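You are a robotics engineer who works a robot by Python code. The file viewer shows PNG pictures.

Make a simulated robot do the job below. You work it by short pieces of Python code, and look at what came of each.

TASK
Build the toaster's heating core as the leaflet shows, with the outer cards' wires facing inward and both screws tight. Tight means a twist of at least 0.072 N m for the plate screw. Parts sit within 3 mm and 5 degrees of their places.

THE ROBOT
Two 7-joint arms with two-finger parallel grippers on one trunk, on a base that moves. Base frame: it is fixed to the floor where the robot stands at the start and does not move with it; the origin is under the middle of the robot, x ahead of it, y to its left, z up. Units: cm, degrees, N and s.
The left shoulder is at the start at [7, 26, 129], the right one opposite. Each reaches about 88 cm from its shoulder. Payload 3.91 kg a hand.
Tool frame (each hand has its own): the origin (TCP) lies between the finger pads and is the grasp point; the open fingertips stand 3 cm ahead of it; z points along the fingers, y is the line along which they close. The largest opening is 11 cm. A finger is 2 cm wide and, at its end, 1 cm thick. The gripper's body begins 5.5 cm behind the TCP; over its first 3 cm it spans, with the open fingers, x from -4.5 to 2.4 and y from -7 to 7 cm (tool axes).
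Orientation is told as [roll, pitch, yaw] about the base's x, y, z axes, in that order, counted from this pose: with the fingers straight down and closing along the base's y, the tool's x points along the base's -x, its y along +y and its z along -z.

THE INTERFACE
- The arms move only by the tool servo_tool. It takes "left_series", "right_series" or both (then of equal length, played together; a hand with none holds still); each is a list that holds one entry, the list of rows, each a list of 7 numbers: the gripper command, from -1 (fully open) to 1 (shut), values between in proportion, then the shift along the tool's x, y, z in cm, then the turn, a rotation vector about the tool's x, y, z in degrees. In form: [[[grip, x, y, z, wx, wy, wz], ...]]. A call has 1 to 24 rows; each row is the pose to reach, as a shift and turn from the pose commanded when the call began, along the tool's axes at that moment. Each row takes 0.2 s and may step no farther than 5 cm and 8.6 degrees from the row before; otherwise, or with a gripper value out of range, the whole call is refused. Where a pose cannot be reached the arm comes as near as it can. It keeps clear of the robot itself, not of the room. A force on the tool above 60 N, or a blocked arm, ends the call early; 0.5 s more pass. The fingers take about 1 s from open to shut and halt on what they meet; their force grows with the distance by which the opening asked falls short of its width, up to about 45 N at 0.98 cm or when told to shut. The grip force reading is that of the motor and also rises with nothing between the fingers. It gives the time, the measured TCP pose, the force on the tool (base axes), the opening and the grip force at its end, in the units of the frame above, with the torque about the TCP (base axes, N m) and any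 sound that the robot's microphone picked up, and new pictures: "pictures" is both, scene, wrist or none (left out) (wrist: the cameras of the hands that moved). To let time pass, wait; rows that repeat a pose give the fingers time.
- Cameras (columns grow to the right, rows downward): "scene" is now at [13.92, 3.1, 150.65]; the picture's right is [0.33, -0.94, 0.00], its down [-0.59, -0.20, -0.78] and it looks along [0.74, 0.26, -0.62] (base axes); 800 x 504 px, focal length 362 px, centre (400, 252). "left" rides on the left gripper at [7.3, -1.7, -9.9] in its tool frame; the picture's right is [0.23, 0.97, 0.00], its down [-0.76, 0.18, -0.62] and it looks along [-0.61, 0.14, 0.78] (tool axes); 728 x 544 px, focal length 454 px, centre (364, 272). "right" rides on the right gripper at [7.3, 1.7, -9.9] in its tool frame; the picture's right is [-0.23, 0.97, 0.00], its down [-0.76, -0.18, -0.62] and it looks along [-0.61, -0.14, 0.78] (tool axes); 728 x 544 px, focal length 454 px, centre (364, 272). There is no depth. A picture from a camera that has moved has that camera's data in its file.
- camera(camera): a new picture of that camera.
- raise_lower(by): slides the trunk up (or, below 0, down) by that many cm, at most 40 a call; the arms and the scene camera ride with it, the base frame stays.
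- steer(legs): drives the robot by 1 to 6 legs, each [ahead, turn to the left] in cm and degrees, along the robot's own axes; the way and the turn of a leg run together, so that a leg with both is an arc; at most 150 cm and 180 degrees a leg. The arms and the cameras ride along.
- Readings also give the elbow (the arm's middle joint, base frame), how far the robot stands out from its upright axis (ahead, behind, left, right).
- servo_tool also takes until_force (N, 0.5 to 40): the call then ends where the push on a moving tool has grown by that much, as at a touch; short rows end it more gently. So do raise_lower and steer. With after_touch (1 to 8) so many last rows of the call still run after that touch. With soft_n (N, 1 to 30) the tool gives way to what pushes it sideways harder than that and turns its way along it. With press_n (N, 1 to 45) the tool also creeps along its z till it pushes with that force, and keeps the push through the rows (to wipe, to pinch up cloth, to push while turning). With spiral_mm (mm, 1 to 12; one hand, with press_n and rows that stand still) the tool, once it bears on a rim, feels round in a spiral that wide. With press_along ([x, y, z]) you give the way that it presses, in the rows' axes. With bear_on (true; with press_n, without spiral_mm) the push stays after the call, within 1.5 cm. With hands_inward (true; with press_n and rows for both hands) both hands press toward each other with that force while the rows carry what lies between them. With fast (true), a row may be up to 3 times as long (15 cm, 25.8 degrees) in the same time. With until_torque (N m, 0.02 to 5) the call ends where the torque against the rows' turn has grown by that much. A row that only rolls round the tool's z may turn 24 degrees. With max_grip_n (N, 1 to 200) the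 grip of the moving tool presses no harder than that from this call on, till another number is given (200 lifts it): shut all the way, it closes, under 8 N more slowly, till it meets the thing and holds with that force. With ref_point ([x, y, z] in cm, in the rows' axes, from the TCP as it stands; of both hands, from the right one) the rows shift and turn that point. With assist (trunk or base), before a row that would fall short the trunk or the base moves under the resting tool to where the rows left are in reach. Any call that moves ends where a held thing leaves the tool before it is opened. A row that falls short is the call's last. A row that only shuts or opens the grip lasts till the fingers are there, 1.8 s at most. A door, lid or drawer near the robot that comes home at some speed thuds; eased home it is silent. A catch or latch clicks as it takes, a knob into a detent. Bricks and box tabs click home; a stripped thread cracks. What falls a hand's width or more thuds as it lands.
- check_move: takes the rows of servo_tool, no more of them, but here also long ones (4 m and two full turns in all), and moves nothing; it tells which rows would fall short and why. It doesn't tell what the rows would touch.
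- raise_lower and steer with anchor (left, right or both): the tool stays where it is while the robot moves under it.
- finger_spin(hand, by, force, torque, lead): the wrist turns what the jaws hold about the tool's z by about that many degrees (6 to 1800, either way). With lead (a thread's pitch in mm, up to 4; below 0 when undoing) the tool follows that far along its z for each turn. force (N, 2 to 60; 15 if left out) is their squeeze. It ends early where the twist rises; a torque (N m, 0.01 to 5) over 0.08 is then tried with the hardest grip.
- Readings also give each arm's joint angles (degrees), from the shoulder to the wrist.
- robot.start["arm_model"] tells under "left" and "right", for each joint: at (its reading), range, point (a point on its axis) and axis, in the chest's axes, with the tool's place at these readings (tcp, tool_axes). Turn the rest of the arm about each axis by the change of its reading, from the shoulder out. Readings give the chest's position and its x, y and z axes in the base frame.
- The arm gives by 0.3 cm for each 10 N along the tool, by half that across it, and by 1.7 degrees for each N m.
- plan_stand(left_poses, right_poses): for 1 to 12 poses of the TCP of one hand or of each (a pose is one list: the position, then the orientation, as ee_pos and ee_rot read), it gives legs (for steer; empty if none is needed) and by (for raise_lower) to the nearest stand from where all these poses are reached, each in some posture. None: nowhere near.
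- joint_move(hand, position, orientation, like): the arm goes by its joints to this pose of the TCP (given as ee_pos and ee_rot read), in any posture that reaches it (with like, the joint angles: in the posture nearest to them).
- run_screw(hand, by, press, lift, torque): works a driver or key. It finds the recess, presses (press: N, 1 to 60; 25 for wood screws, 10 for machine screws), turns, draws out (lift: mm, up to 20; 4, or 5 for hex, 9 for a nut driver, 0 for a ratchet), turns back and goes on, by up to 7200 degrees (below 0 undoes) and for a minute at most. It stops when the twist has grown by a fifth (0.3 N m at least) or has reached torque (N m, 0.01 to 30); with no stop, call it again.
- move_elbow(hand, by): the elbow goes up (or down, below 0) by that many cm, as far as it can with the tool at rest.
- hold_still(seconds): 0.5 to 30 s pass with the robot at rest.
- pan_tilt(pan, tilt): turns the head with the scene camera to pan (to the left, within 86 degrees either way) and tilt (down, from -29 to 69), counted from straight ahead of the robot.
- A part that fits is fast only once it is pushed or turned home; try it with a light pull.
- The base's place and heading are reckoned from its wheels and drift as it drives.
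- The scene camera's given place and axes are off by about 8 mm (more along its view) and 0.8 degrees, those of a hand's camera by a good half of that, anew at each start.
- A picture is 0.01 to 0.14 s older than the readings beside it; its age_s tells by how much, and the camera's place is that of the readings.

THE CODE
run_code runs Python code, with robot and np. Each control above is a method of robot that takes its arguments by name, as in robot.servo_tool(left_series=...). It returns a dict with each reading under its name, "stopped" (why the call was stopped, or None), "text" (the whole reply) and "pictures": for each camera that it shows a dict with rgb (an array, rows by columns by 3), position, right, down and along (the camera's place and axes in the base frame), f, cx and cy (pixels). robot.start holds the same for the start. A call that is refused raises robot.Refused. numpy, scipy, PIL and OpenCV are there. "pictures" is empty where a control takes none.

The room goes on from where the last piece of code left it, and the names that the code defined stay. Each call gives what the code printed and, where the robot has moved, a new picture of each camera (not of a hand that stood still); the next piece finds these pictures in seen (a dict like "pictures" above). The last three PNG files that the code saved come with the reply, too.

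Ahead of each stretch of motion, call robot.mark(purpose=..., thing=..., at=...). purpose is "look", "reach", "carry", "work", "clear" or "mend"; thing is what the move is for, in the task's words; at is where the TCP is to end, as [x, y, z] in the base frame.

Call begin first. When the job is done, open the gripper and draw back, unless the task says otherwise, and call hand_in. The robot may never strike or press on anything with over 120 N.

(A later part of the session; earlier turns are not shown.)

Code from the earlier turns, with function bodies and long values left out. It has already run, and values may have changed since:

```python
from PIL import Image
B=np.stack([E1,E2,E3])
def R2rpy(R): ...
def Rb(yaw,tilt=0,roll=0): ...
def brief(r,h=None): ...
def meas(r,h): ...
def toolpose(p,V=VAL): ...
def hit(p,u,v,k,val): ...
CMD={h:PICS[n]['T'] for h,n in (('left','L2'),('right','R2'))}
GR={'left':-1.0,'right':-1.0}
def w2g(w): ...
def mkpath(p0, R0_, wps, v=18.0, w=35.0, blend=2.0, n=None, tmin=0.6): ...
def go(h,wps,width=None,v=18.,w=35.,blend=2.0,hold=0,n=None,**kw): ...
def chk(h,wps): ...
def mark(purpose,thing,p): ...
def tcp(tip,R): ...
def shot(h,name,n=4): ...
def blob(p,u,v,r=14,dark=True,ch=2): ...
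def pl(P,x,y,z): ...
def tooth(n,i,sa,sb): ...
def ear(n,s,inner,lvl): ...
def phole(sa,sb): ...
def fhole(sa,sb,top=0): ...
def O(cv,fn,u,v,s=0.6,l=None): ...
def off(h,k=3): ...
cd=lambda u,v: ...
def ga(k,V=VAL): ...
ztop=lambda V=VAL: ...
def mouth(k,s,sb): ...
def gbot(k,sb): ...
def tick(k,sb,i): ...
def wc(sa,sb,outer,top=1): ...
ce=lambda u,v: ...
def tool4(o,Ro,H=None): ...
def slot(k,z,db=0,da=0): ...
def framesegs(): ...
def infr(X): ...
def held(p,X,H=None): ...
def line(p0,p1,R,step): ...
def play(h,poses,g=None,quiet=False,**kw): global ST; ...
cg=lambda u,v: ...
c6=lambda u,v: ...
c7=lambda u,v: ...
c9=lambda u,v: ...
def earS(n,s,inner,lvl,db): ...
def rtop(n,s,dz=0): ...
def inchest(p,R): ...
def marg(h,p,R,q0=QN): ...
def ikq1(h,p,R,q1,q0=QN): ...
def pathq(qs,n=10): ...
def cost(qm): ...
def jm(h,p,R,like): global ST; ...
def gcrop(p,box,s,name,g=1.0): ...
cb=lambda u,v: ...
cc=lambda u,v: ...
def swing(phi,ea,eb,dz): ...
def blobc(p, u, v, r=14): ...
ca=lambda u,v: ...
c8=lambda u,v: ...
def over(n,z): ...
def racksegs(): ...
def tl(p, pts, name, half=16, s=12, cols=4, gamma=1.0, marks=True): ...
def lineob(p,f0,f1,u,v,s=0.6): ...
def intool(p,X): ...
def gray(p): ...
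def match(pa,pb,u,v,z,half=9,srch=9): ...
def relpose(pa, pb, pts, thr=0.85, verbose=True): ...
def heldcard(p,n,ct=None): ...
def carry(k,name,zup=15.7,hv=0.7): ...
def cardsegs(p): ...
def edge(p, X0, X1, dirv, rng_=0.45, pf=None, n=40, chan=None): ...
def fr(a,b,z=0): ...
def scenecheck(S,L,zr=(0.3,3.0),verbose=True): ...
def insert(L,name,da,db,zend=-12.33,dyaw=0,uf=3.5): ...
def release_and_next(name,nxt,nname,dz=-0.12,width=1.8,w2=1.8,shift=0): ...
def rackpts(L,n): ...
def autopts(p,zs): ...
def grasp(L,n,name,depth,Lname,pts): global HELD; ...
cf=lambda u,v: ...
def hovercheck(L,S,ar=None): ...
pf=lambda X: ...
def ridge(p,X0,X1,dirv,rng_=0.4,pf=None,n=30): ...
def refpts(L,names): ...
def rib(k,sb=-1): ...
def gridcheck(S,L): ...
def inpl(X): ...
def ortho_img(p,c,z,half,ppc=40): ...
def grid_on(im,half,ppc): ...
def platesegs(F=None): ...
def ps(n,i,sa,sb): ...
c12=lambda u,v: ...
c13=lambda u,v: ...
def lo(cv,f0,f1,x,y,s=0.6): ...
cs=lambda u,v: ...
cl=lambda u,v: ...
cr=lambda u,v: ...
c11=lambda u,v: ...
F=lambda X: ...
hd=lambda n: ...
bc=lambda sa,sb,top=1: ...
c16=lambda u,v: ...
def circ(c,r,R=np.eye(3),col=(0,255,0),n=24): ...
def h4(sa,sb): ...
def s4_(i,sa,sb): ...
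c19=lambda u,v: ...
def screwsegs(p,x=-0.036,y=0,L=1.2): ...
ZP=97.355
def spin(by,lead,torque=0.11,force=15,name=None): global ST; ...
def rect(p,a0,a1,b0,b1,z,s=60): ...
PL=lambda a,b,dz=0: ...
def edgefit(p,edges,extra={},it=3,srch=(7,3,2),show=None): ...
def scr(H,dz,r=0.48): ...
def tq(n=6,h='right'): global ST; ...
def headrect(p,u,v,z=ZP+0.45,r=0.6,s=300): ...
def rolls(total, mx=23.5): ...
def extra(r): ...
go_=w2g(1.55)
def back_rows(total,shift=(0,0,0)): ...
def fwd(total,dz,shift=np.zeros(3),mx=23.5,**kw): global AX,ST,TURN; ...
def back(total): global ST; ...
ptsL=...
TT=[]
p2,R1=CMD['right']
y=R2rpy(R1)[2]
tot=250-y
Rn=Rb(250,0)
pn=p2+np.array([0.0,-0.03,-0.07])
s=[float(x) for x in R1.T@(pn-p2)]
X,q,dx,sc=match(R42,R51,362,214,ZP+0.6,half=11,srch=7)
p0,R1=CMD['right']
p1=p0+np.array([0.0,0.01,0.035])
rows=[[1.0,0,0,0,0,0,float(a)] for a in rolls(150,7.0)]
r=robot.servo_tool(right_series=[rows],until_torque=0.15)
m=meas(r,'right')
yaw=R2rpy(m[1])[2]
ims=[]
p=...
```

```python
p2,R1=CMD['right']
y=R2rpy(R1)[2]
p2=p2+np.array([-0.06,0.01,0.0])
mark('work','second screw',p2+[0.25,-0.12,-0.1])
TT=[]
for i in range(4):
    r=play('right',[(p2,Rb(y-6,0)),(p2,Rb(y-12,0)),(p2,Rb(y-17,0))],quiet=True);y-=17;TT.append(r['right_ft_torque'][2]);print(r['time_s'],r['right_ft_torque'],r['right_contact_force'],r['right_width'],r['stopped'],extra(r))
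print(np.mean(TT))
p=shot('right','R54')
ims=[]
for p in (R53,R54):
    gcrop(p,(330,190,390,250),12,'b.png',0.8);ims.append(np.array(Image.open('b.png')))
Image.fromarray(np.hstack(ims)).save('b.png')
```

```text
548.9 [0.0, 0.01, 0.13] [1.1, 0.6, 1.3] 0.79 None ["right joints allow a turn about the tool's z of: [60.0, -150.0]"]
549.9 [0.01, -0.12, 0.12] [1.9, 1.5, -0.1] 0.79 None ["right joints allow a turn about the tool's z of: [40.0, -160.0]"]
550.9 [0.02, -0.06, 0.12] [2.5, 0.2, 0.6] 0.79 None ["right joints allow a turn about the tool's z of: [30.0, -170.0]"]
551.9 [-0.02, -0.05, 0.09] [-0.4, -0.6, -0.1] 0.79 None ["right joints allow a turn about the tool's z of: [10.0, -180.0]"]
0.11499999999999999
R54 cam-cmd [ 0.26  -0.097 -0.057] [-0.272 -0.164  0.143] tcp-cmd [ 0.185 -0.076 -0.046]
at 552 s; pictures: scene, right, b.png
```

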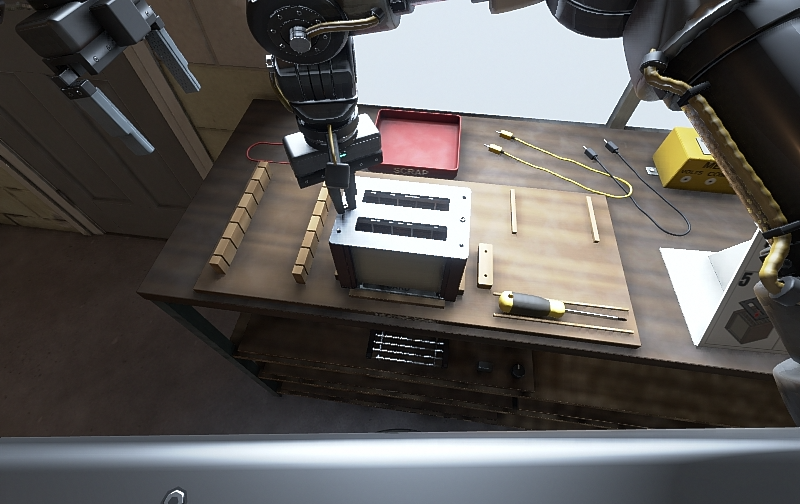

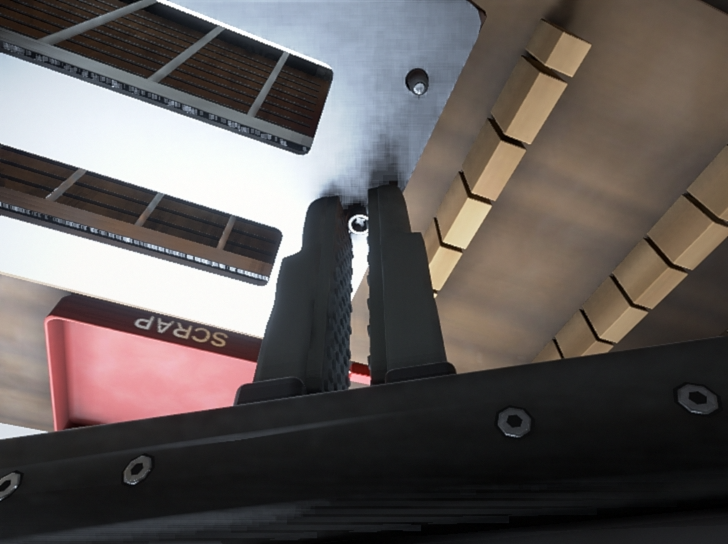

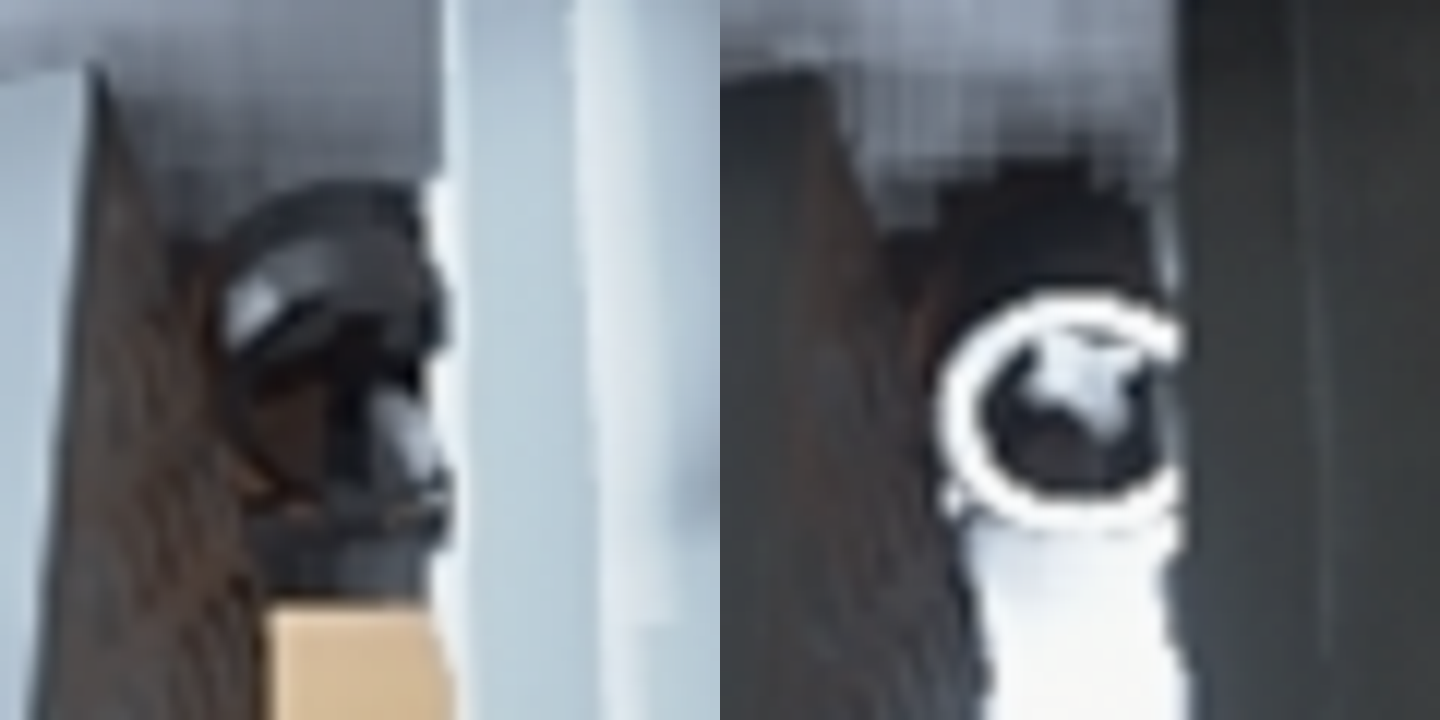

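```python
p2,R1=CMD['right'];y=R2rpy(R1)[2]
tot=50.0
mark('work','second screw',p2+[0.25,-0.12,-0.1])
rows=[[go_,0,0,0,0,0,0]]+[[go_,0,0,0,0,0,-float(a)] for a in rolls(tot,20)]+[[go_,0,0,0,0,0,-tot]]*3
r=robot.servo_tool(right_series=[rows]);ST=r;GR['right']=go_;y+=tot;CMD['right']=(p2,Rb(y,0));brief(r,'right');Fm=B@np.array(r['right_mean force']);print(Fm,extra(r))
p=shot('right','R55');gcrop(p,(300,160,420,280),8,'b.png',0.8)
```

```text
right board pos [ 64.219  12.563 100.61 ] rpy [ 0.   0.2 81.9] F [ 0.436 -0.97   1.3  ] T [0.   0.   0.04] w 1.57 gf 0.1 q [114.7, -12.6, -111.4, 85.6, -64.8, 26.1, 115.5]
 t 553.8 stopped None chest [17.84, 4.0, 119.99] [0.0001, 0.0002, 1.0] []
[0.513 0.377 0.69 ] ["right joints allow a turn about the tool's z of: [60.0, -130.0]"]
R55 cam-cmd [ 0.08  -0.075 -0.056] [-0.163 -0.006  0.255] tcp-cmd [ 0.159 -0.162 -0.066]
at 554 s; pictures: scene, right, b.png
```

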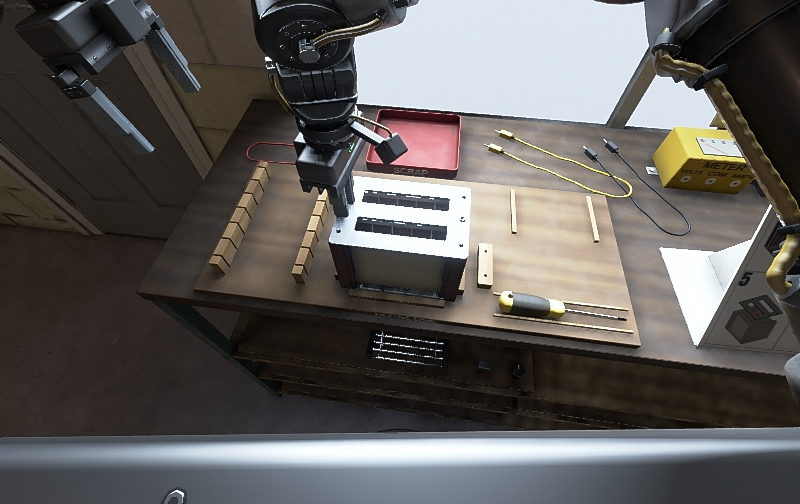

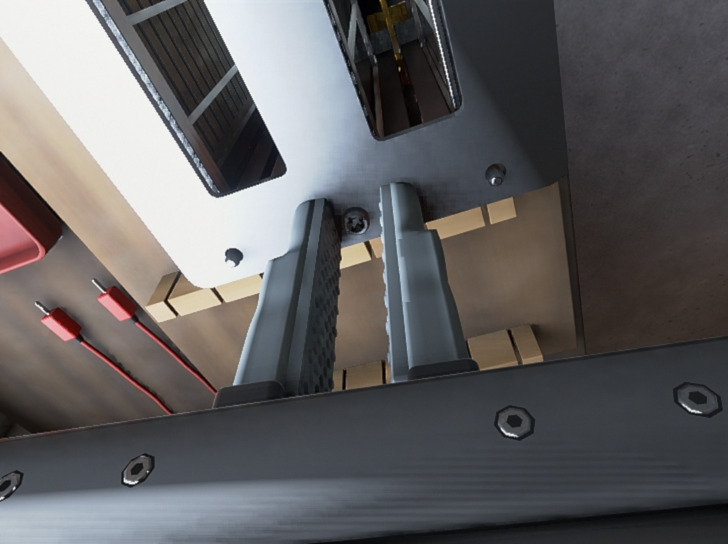

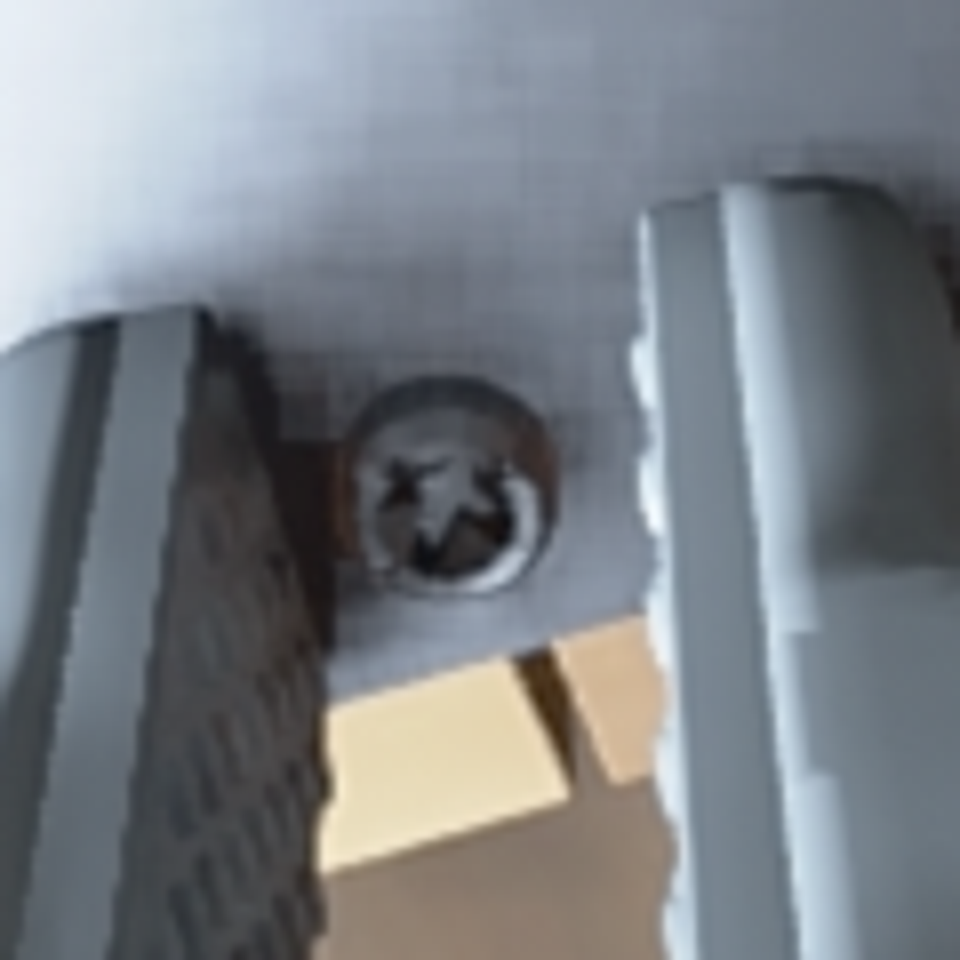

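```python
p0,R1=CMD['right'];y=R2rpy(R1)[2]
p2=p0+np.array([0.06,-0.01,0.06])
mark('work','second screw',p2+[0.2,-0.12,-0.1])
r=play('right',[(p2,R1),(p2,R1)],g=[go_,1.0])
p=shot('right','R56')
TT=[]
for i in range(5):
    r=play('right',[(p2,Rb(y-4.5,0)),(p2,Rb(y-9,0))],quiet=True);y-=9;TT.append(r['right_ft_torque'][2]);print(r['time_s'],r['right_ft_torque'],r['right_contact_force'],r['right_width'],r['stopped'],extra(r)[1:])
print(np.mean(TT))
p=shot('right','R57')
ims=[]
for p in (R54,R55,R57):
    X=hit(p,*( (356,223) if p is R55 else (359.5,224)),2,ZP+0.45)
    im=Image.fromarray(rect(p,X[0]-0.7,X[0]+0.7,X[1]-0.7,X[1]+0.7,ZP+0.45,350)[:485,:485]);ims.append(np.array(im))
Image.fromarray(np.hstack(ims)).save('b.png')
```

```text
right board pos [ 64.359  12.646 100.79 ] rpy [ 0.   0.2 81.9] F [ 0.574 -0.175  0.6  ] T [ 0.023 -0.028 -0.02 ] w 0.71 gf 45.2 q [114.8, -12.7, -111.5, 85.2, -64.9, 26.3, 115.2]
 t 554.5 stopped None chest [17.85, 4.02, 119.99] [0.0001, 0.0003, 1.0] []
  meas-goal [ 0.239 -0.069  0.054] [-0.198  0.028  0.1  ]
   ["right joints allow a turn about the tool's z of: [60.0, -130.0]"]
R56 cam-cmd [ 0.106 -0.045 -0.094] [-0.099 -0.091  0.14 ] tcp-cmd [ 0.239 -0.069  0.054]
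555.4 [0.01, 0.02, 0.09] [-1.7, 0.0, 0.3] 0.73 None []
556.1 [-0.02, -0.02, 0.13] [0.0, 0.2, 0.7] 0.73 None []
556.8 [-0.02, 0.02, 0.1] [-0.9, -1.6, -0.5] 0.74 None []
557.6 [-0.03, -0.01, 0.11] [-0.7, 0.1, 1.5] 0.74 None []
558.4 [0.03, -0.02, 0.09] [2.0, 1.1, 0.2] 0.74 None []
0.10400000000000001
R57 cam-cmd [ 0.16  -0.067 -0.133] [0.009 0.233 0.129] tcp-cmd [ 0.247 -0.113  0.054]
at 558 s; pictures: scene, right, b.png
```

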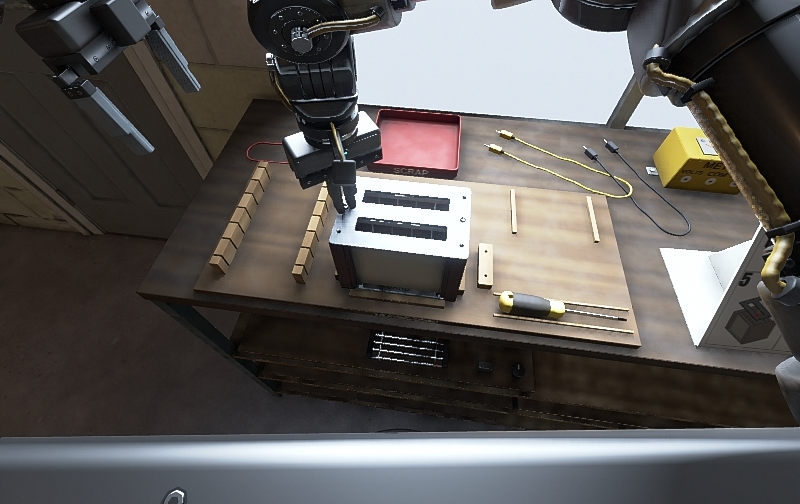

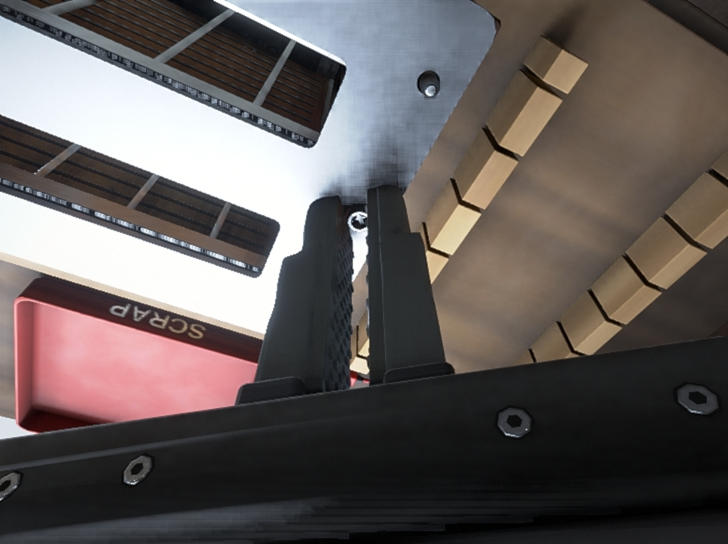

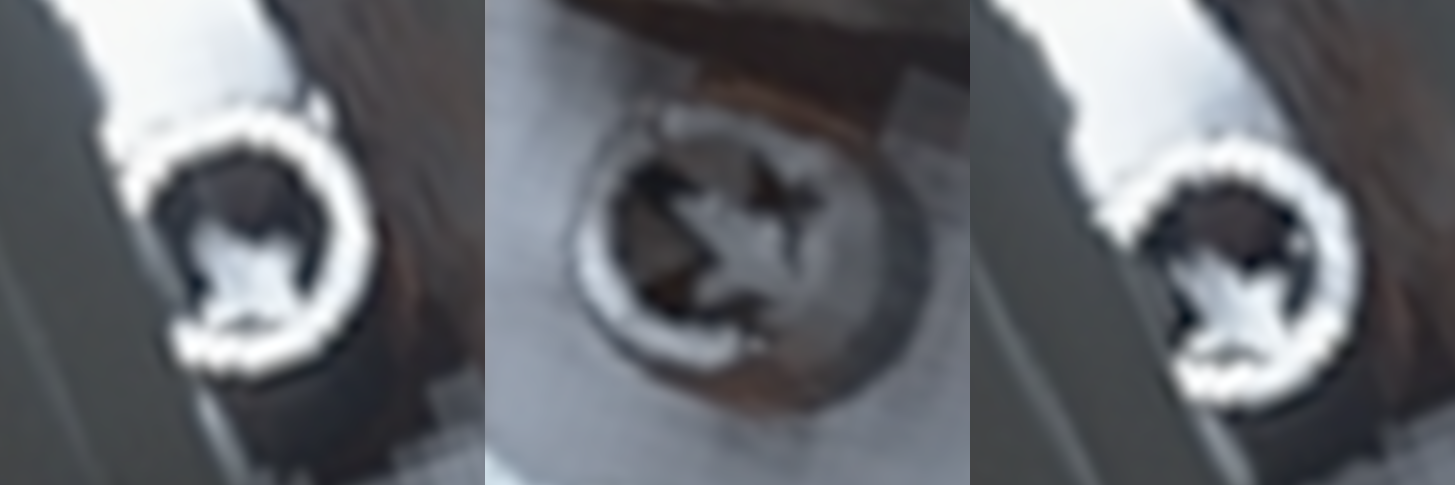

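```python
p0,R1=CMD['right']
fin=np.array([63.0,-11.0,115.0]);Rf=Rb(92,0)
wps=[(p0+[0,0,4.0],R1),(fin,Rf)]
chk('right',wps)
mark('clear','second screw',fin)
path=mkpath(p0,R1,wps,v=16,w=35,blend=2.5)
poses=[(p0,R1)]+path
g0=w2g(2.0);gs=[g0,g0,g0]+[float(x) for x in np.linspace(g0,-1,6)[1:]]
gs+= [-1.0]*(len(poses)-len(gs))
r=play('right',poses,g=gs)
p=shot('right','R58',n=6);s=shot('scene','S22',n=6);L=shot('left','L52',n=6)
gcrop(R58,(180,100,560,400),3.5,'a.png',0.75)
gcrop(S22,(310,160,510,320),6,'b.png',0.9)
gcrop(L52,(230,110,430,345),4,'c.png',0.8)
```

```text
every row is in reach
right board pos [ 63.189 -11.225 114.92 ] rpy [-0.2  0.  92. ] F [ 0.258 -0.183 -0.5  ] T [0.003 0.01  0.01 ] w 10.98 gf 0.1 q [136.2, 23.5, -110.5, 118.6, -68.6, 36.3, 100.4]
 t 562.0 stopped None chest [17.84, 3.98, 120.01] [0.0001, 0.0, 1.0] []
  meas-goal [ 0.189 -0.225 -0.08 ] [ 0.007 -0.2    0.   ]
   ["right joints allow a turn about the tool's z of: [70.0, -270.0]"]
R58 cam-cmd [ 0.213 -0.091 -0.079] [ 0.133 -0.156  0.044] tcp-cmd [ 0.189 -0.225 -0.08 ]
L52 cam-cmd [ 0.007 -0.082  0.065] [0.197 0.263 0.103] tcp-cmd [-0.011 -0.017  0.17 ]
at 562 s; pictures: scene, right, a.png, b.png, c.png
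```

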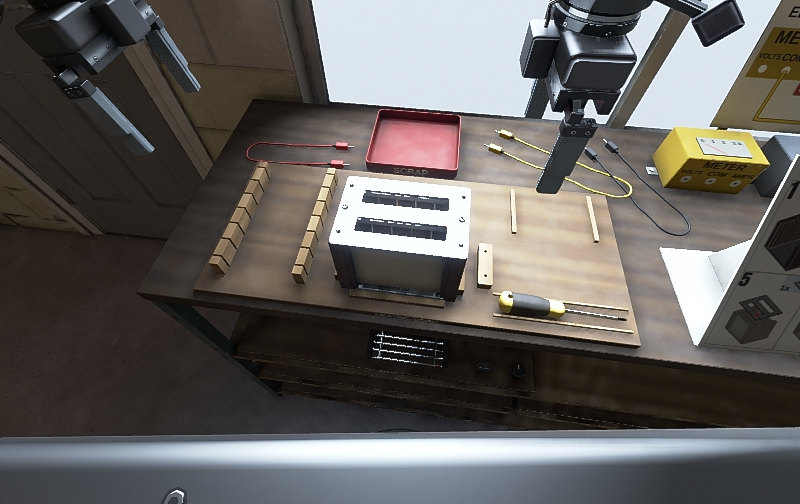

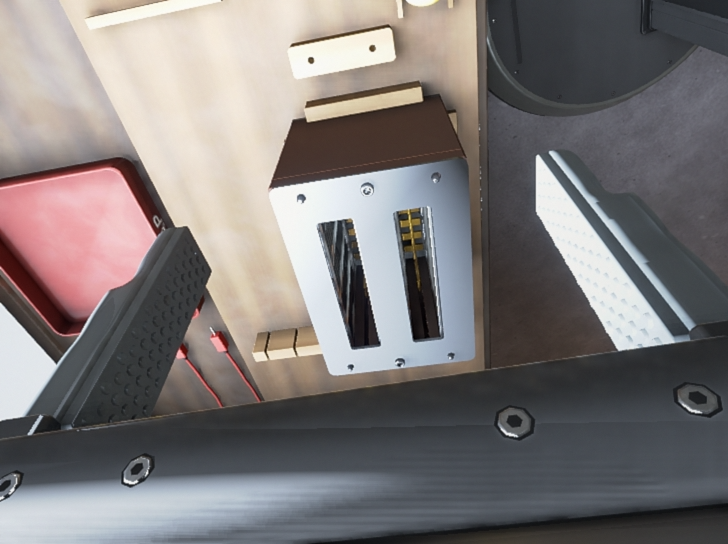

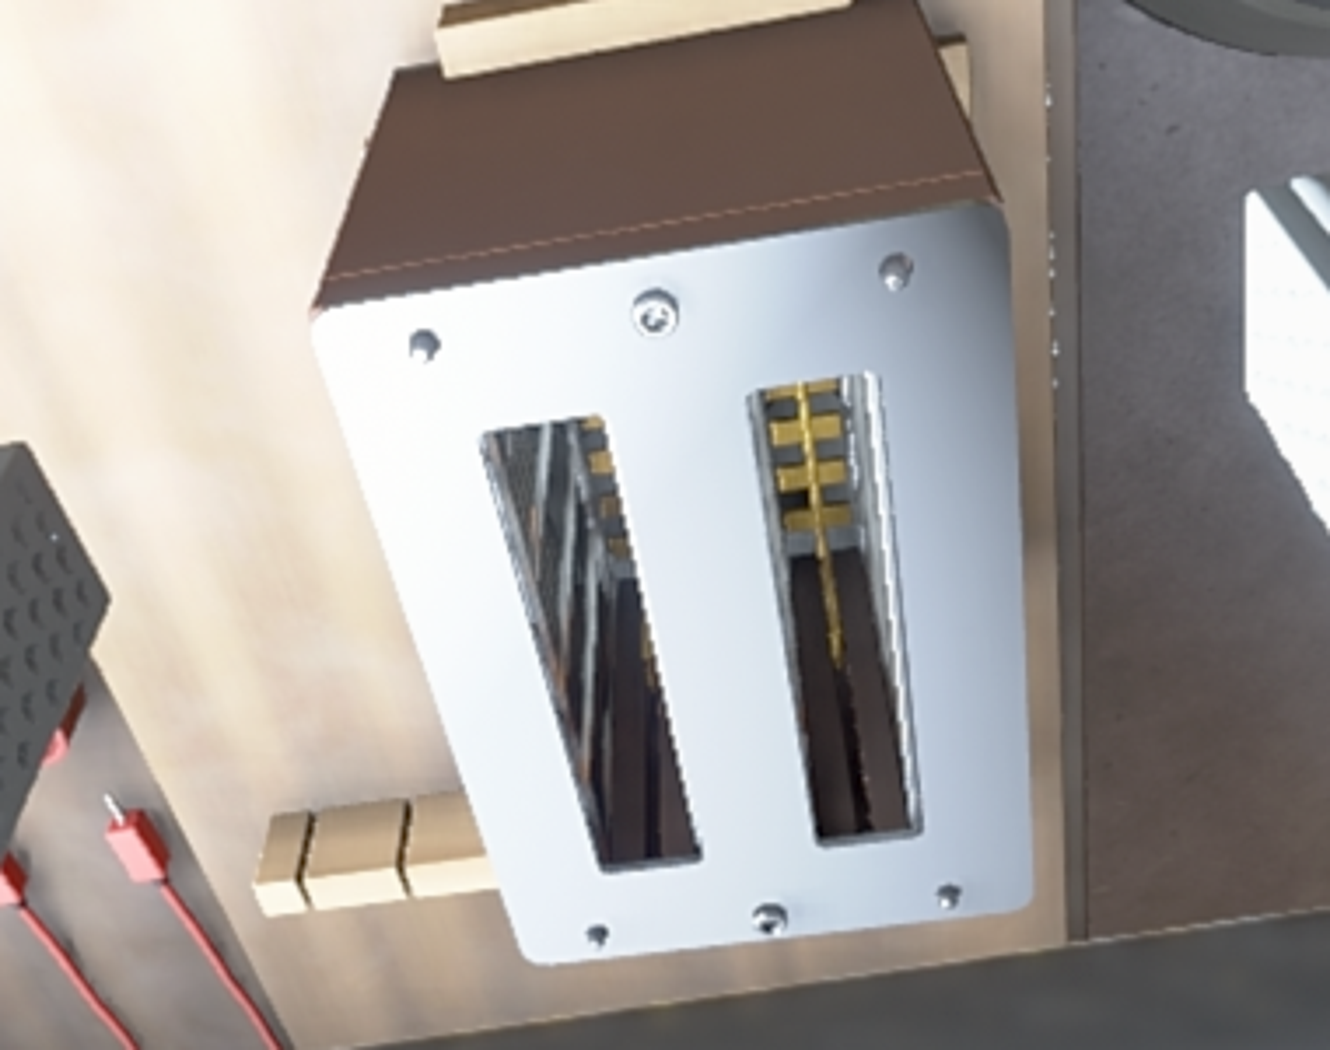

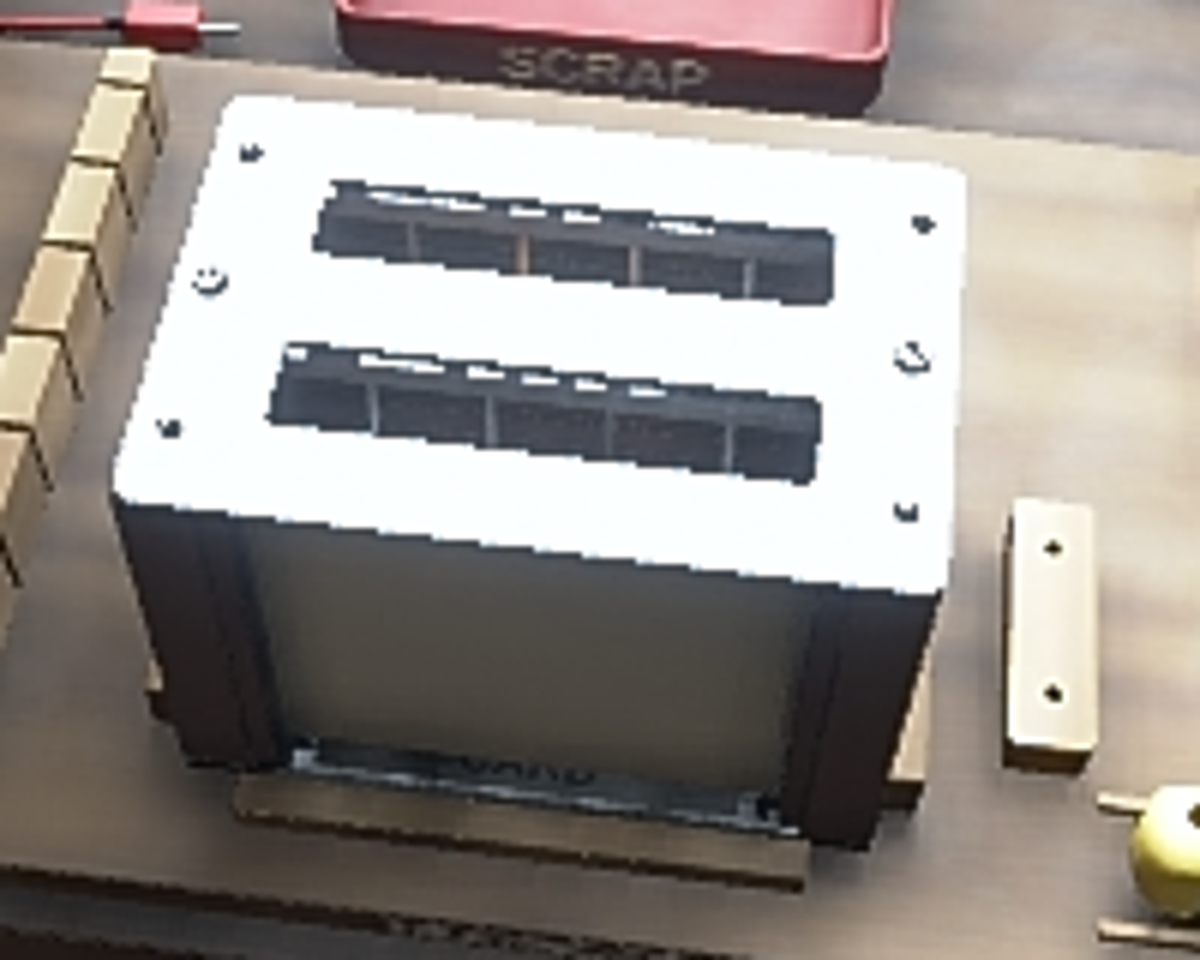

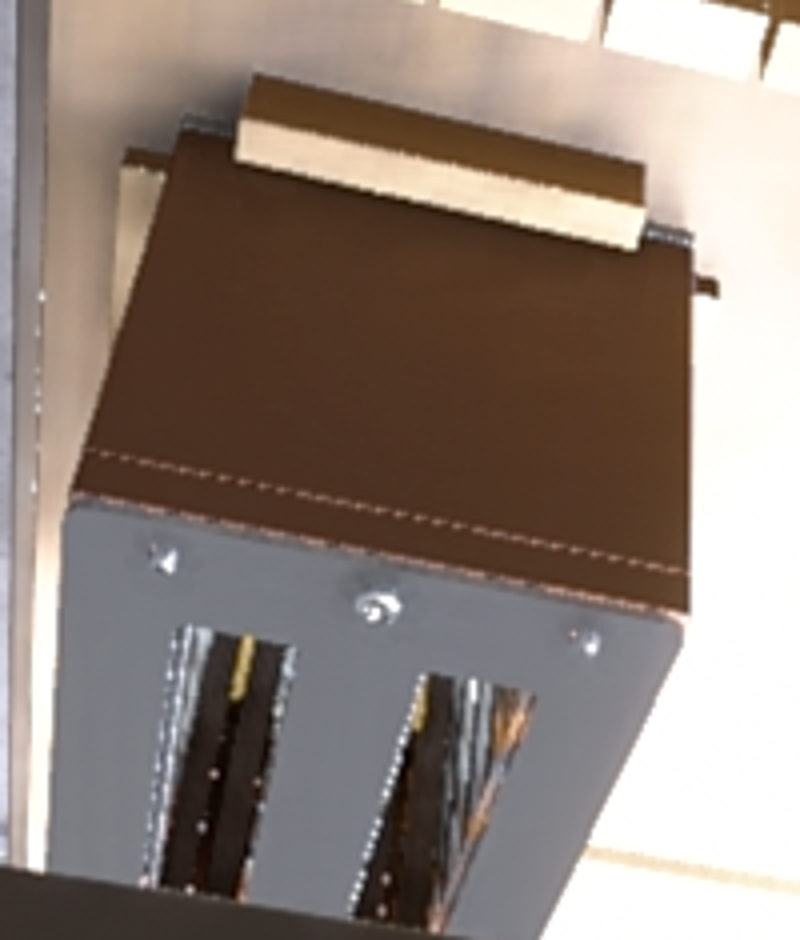

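Request:
hand_in()

```text
Handed in.
```

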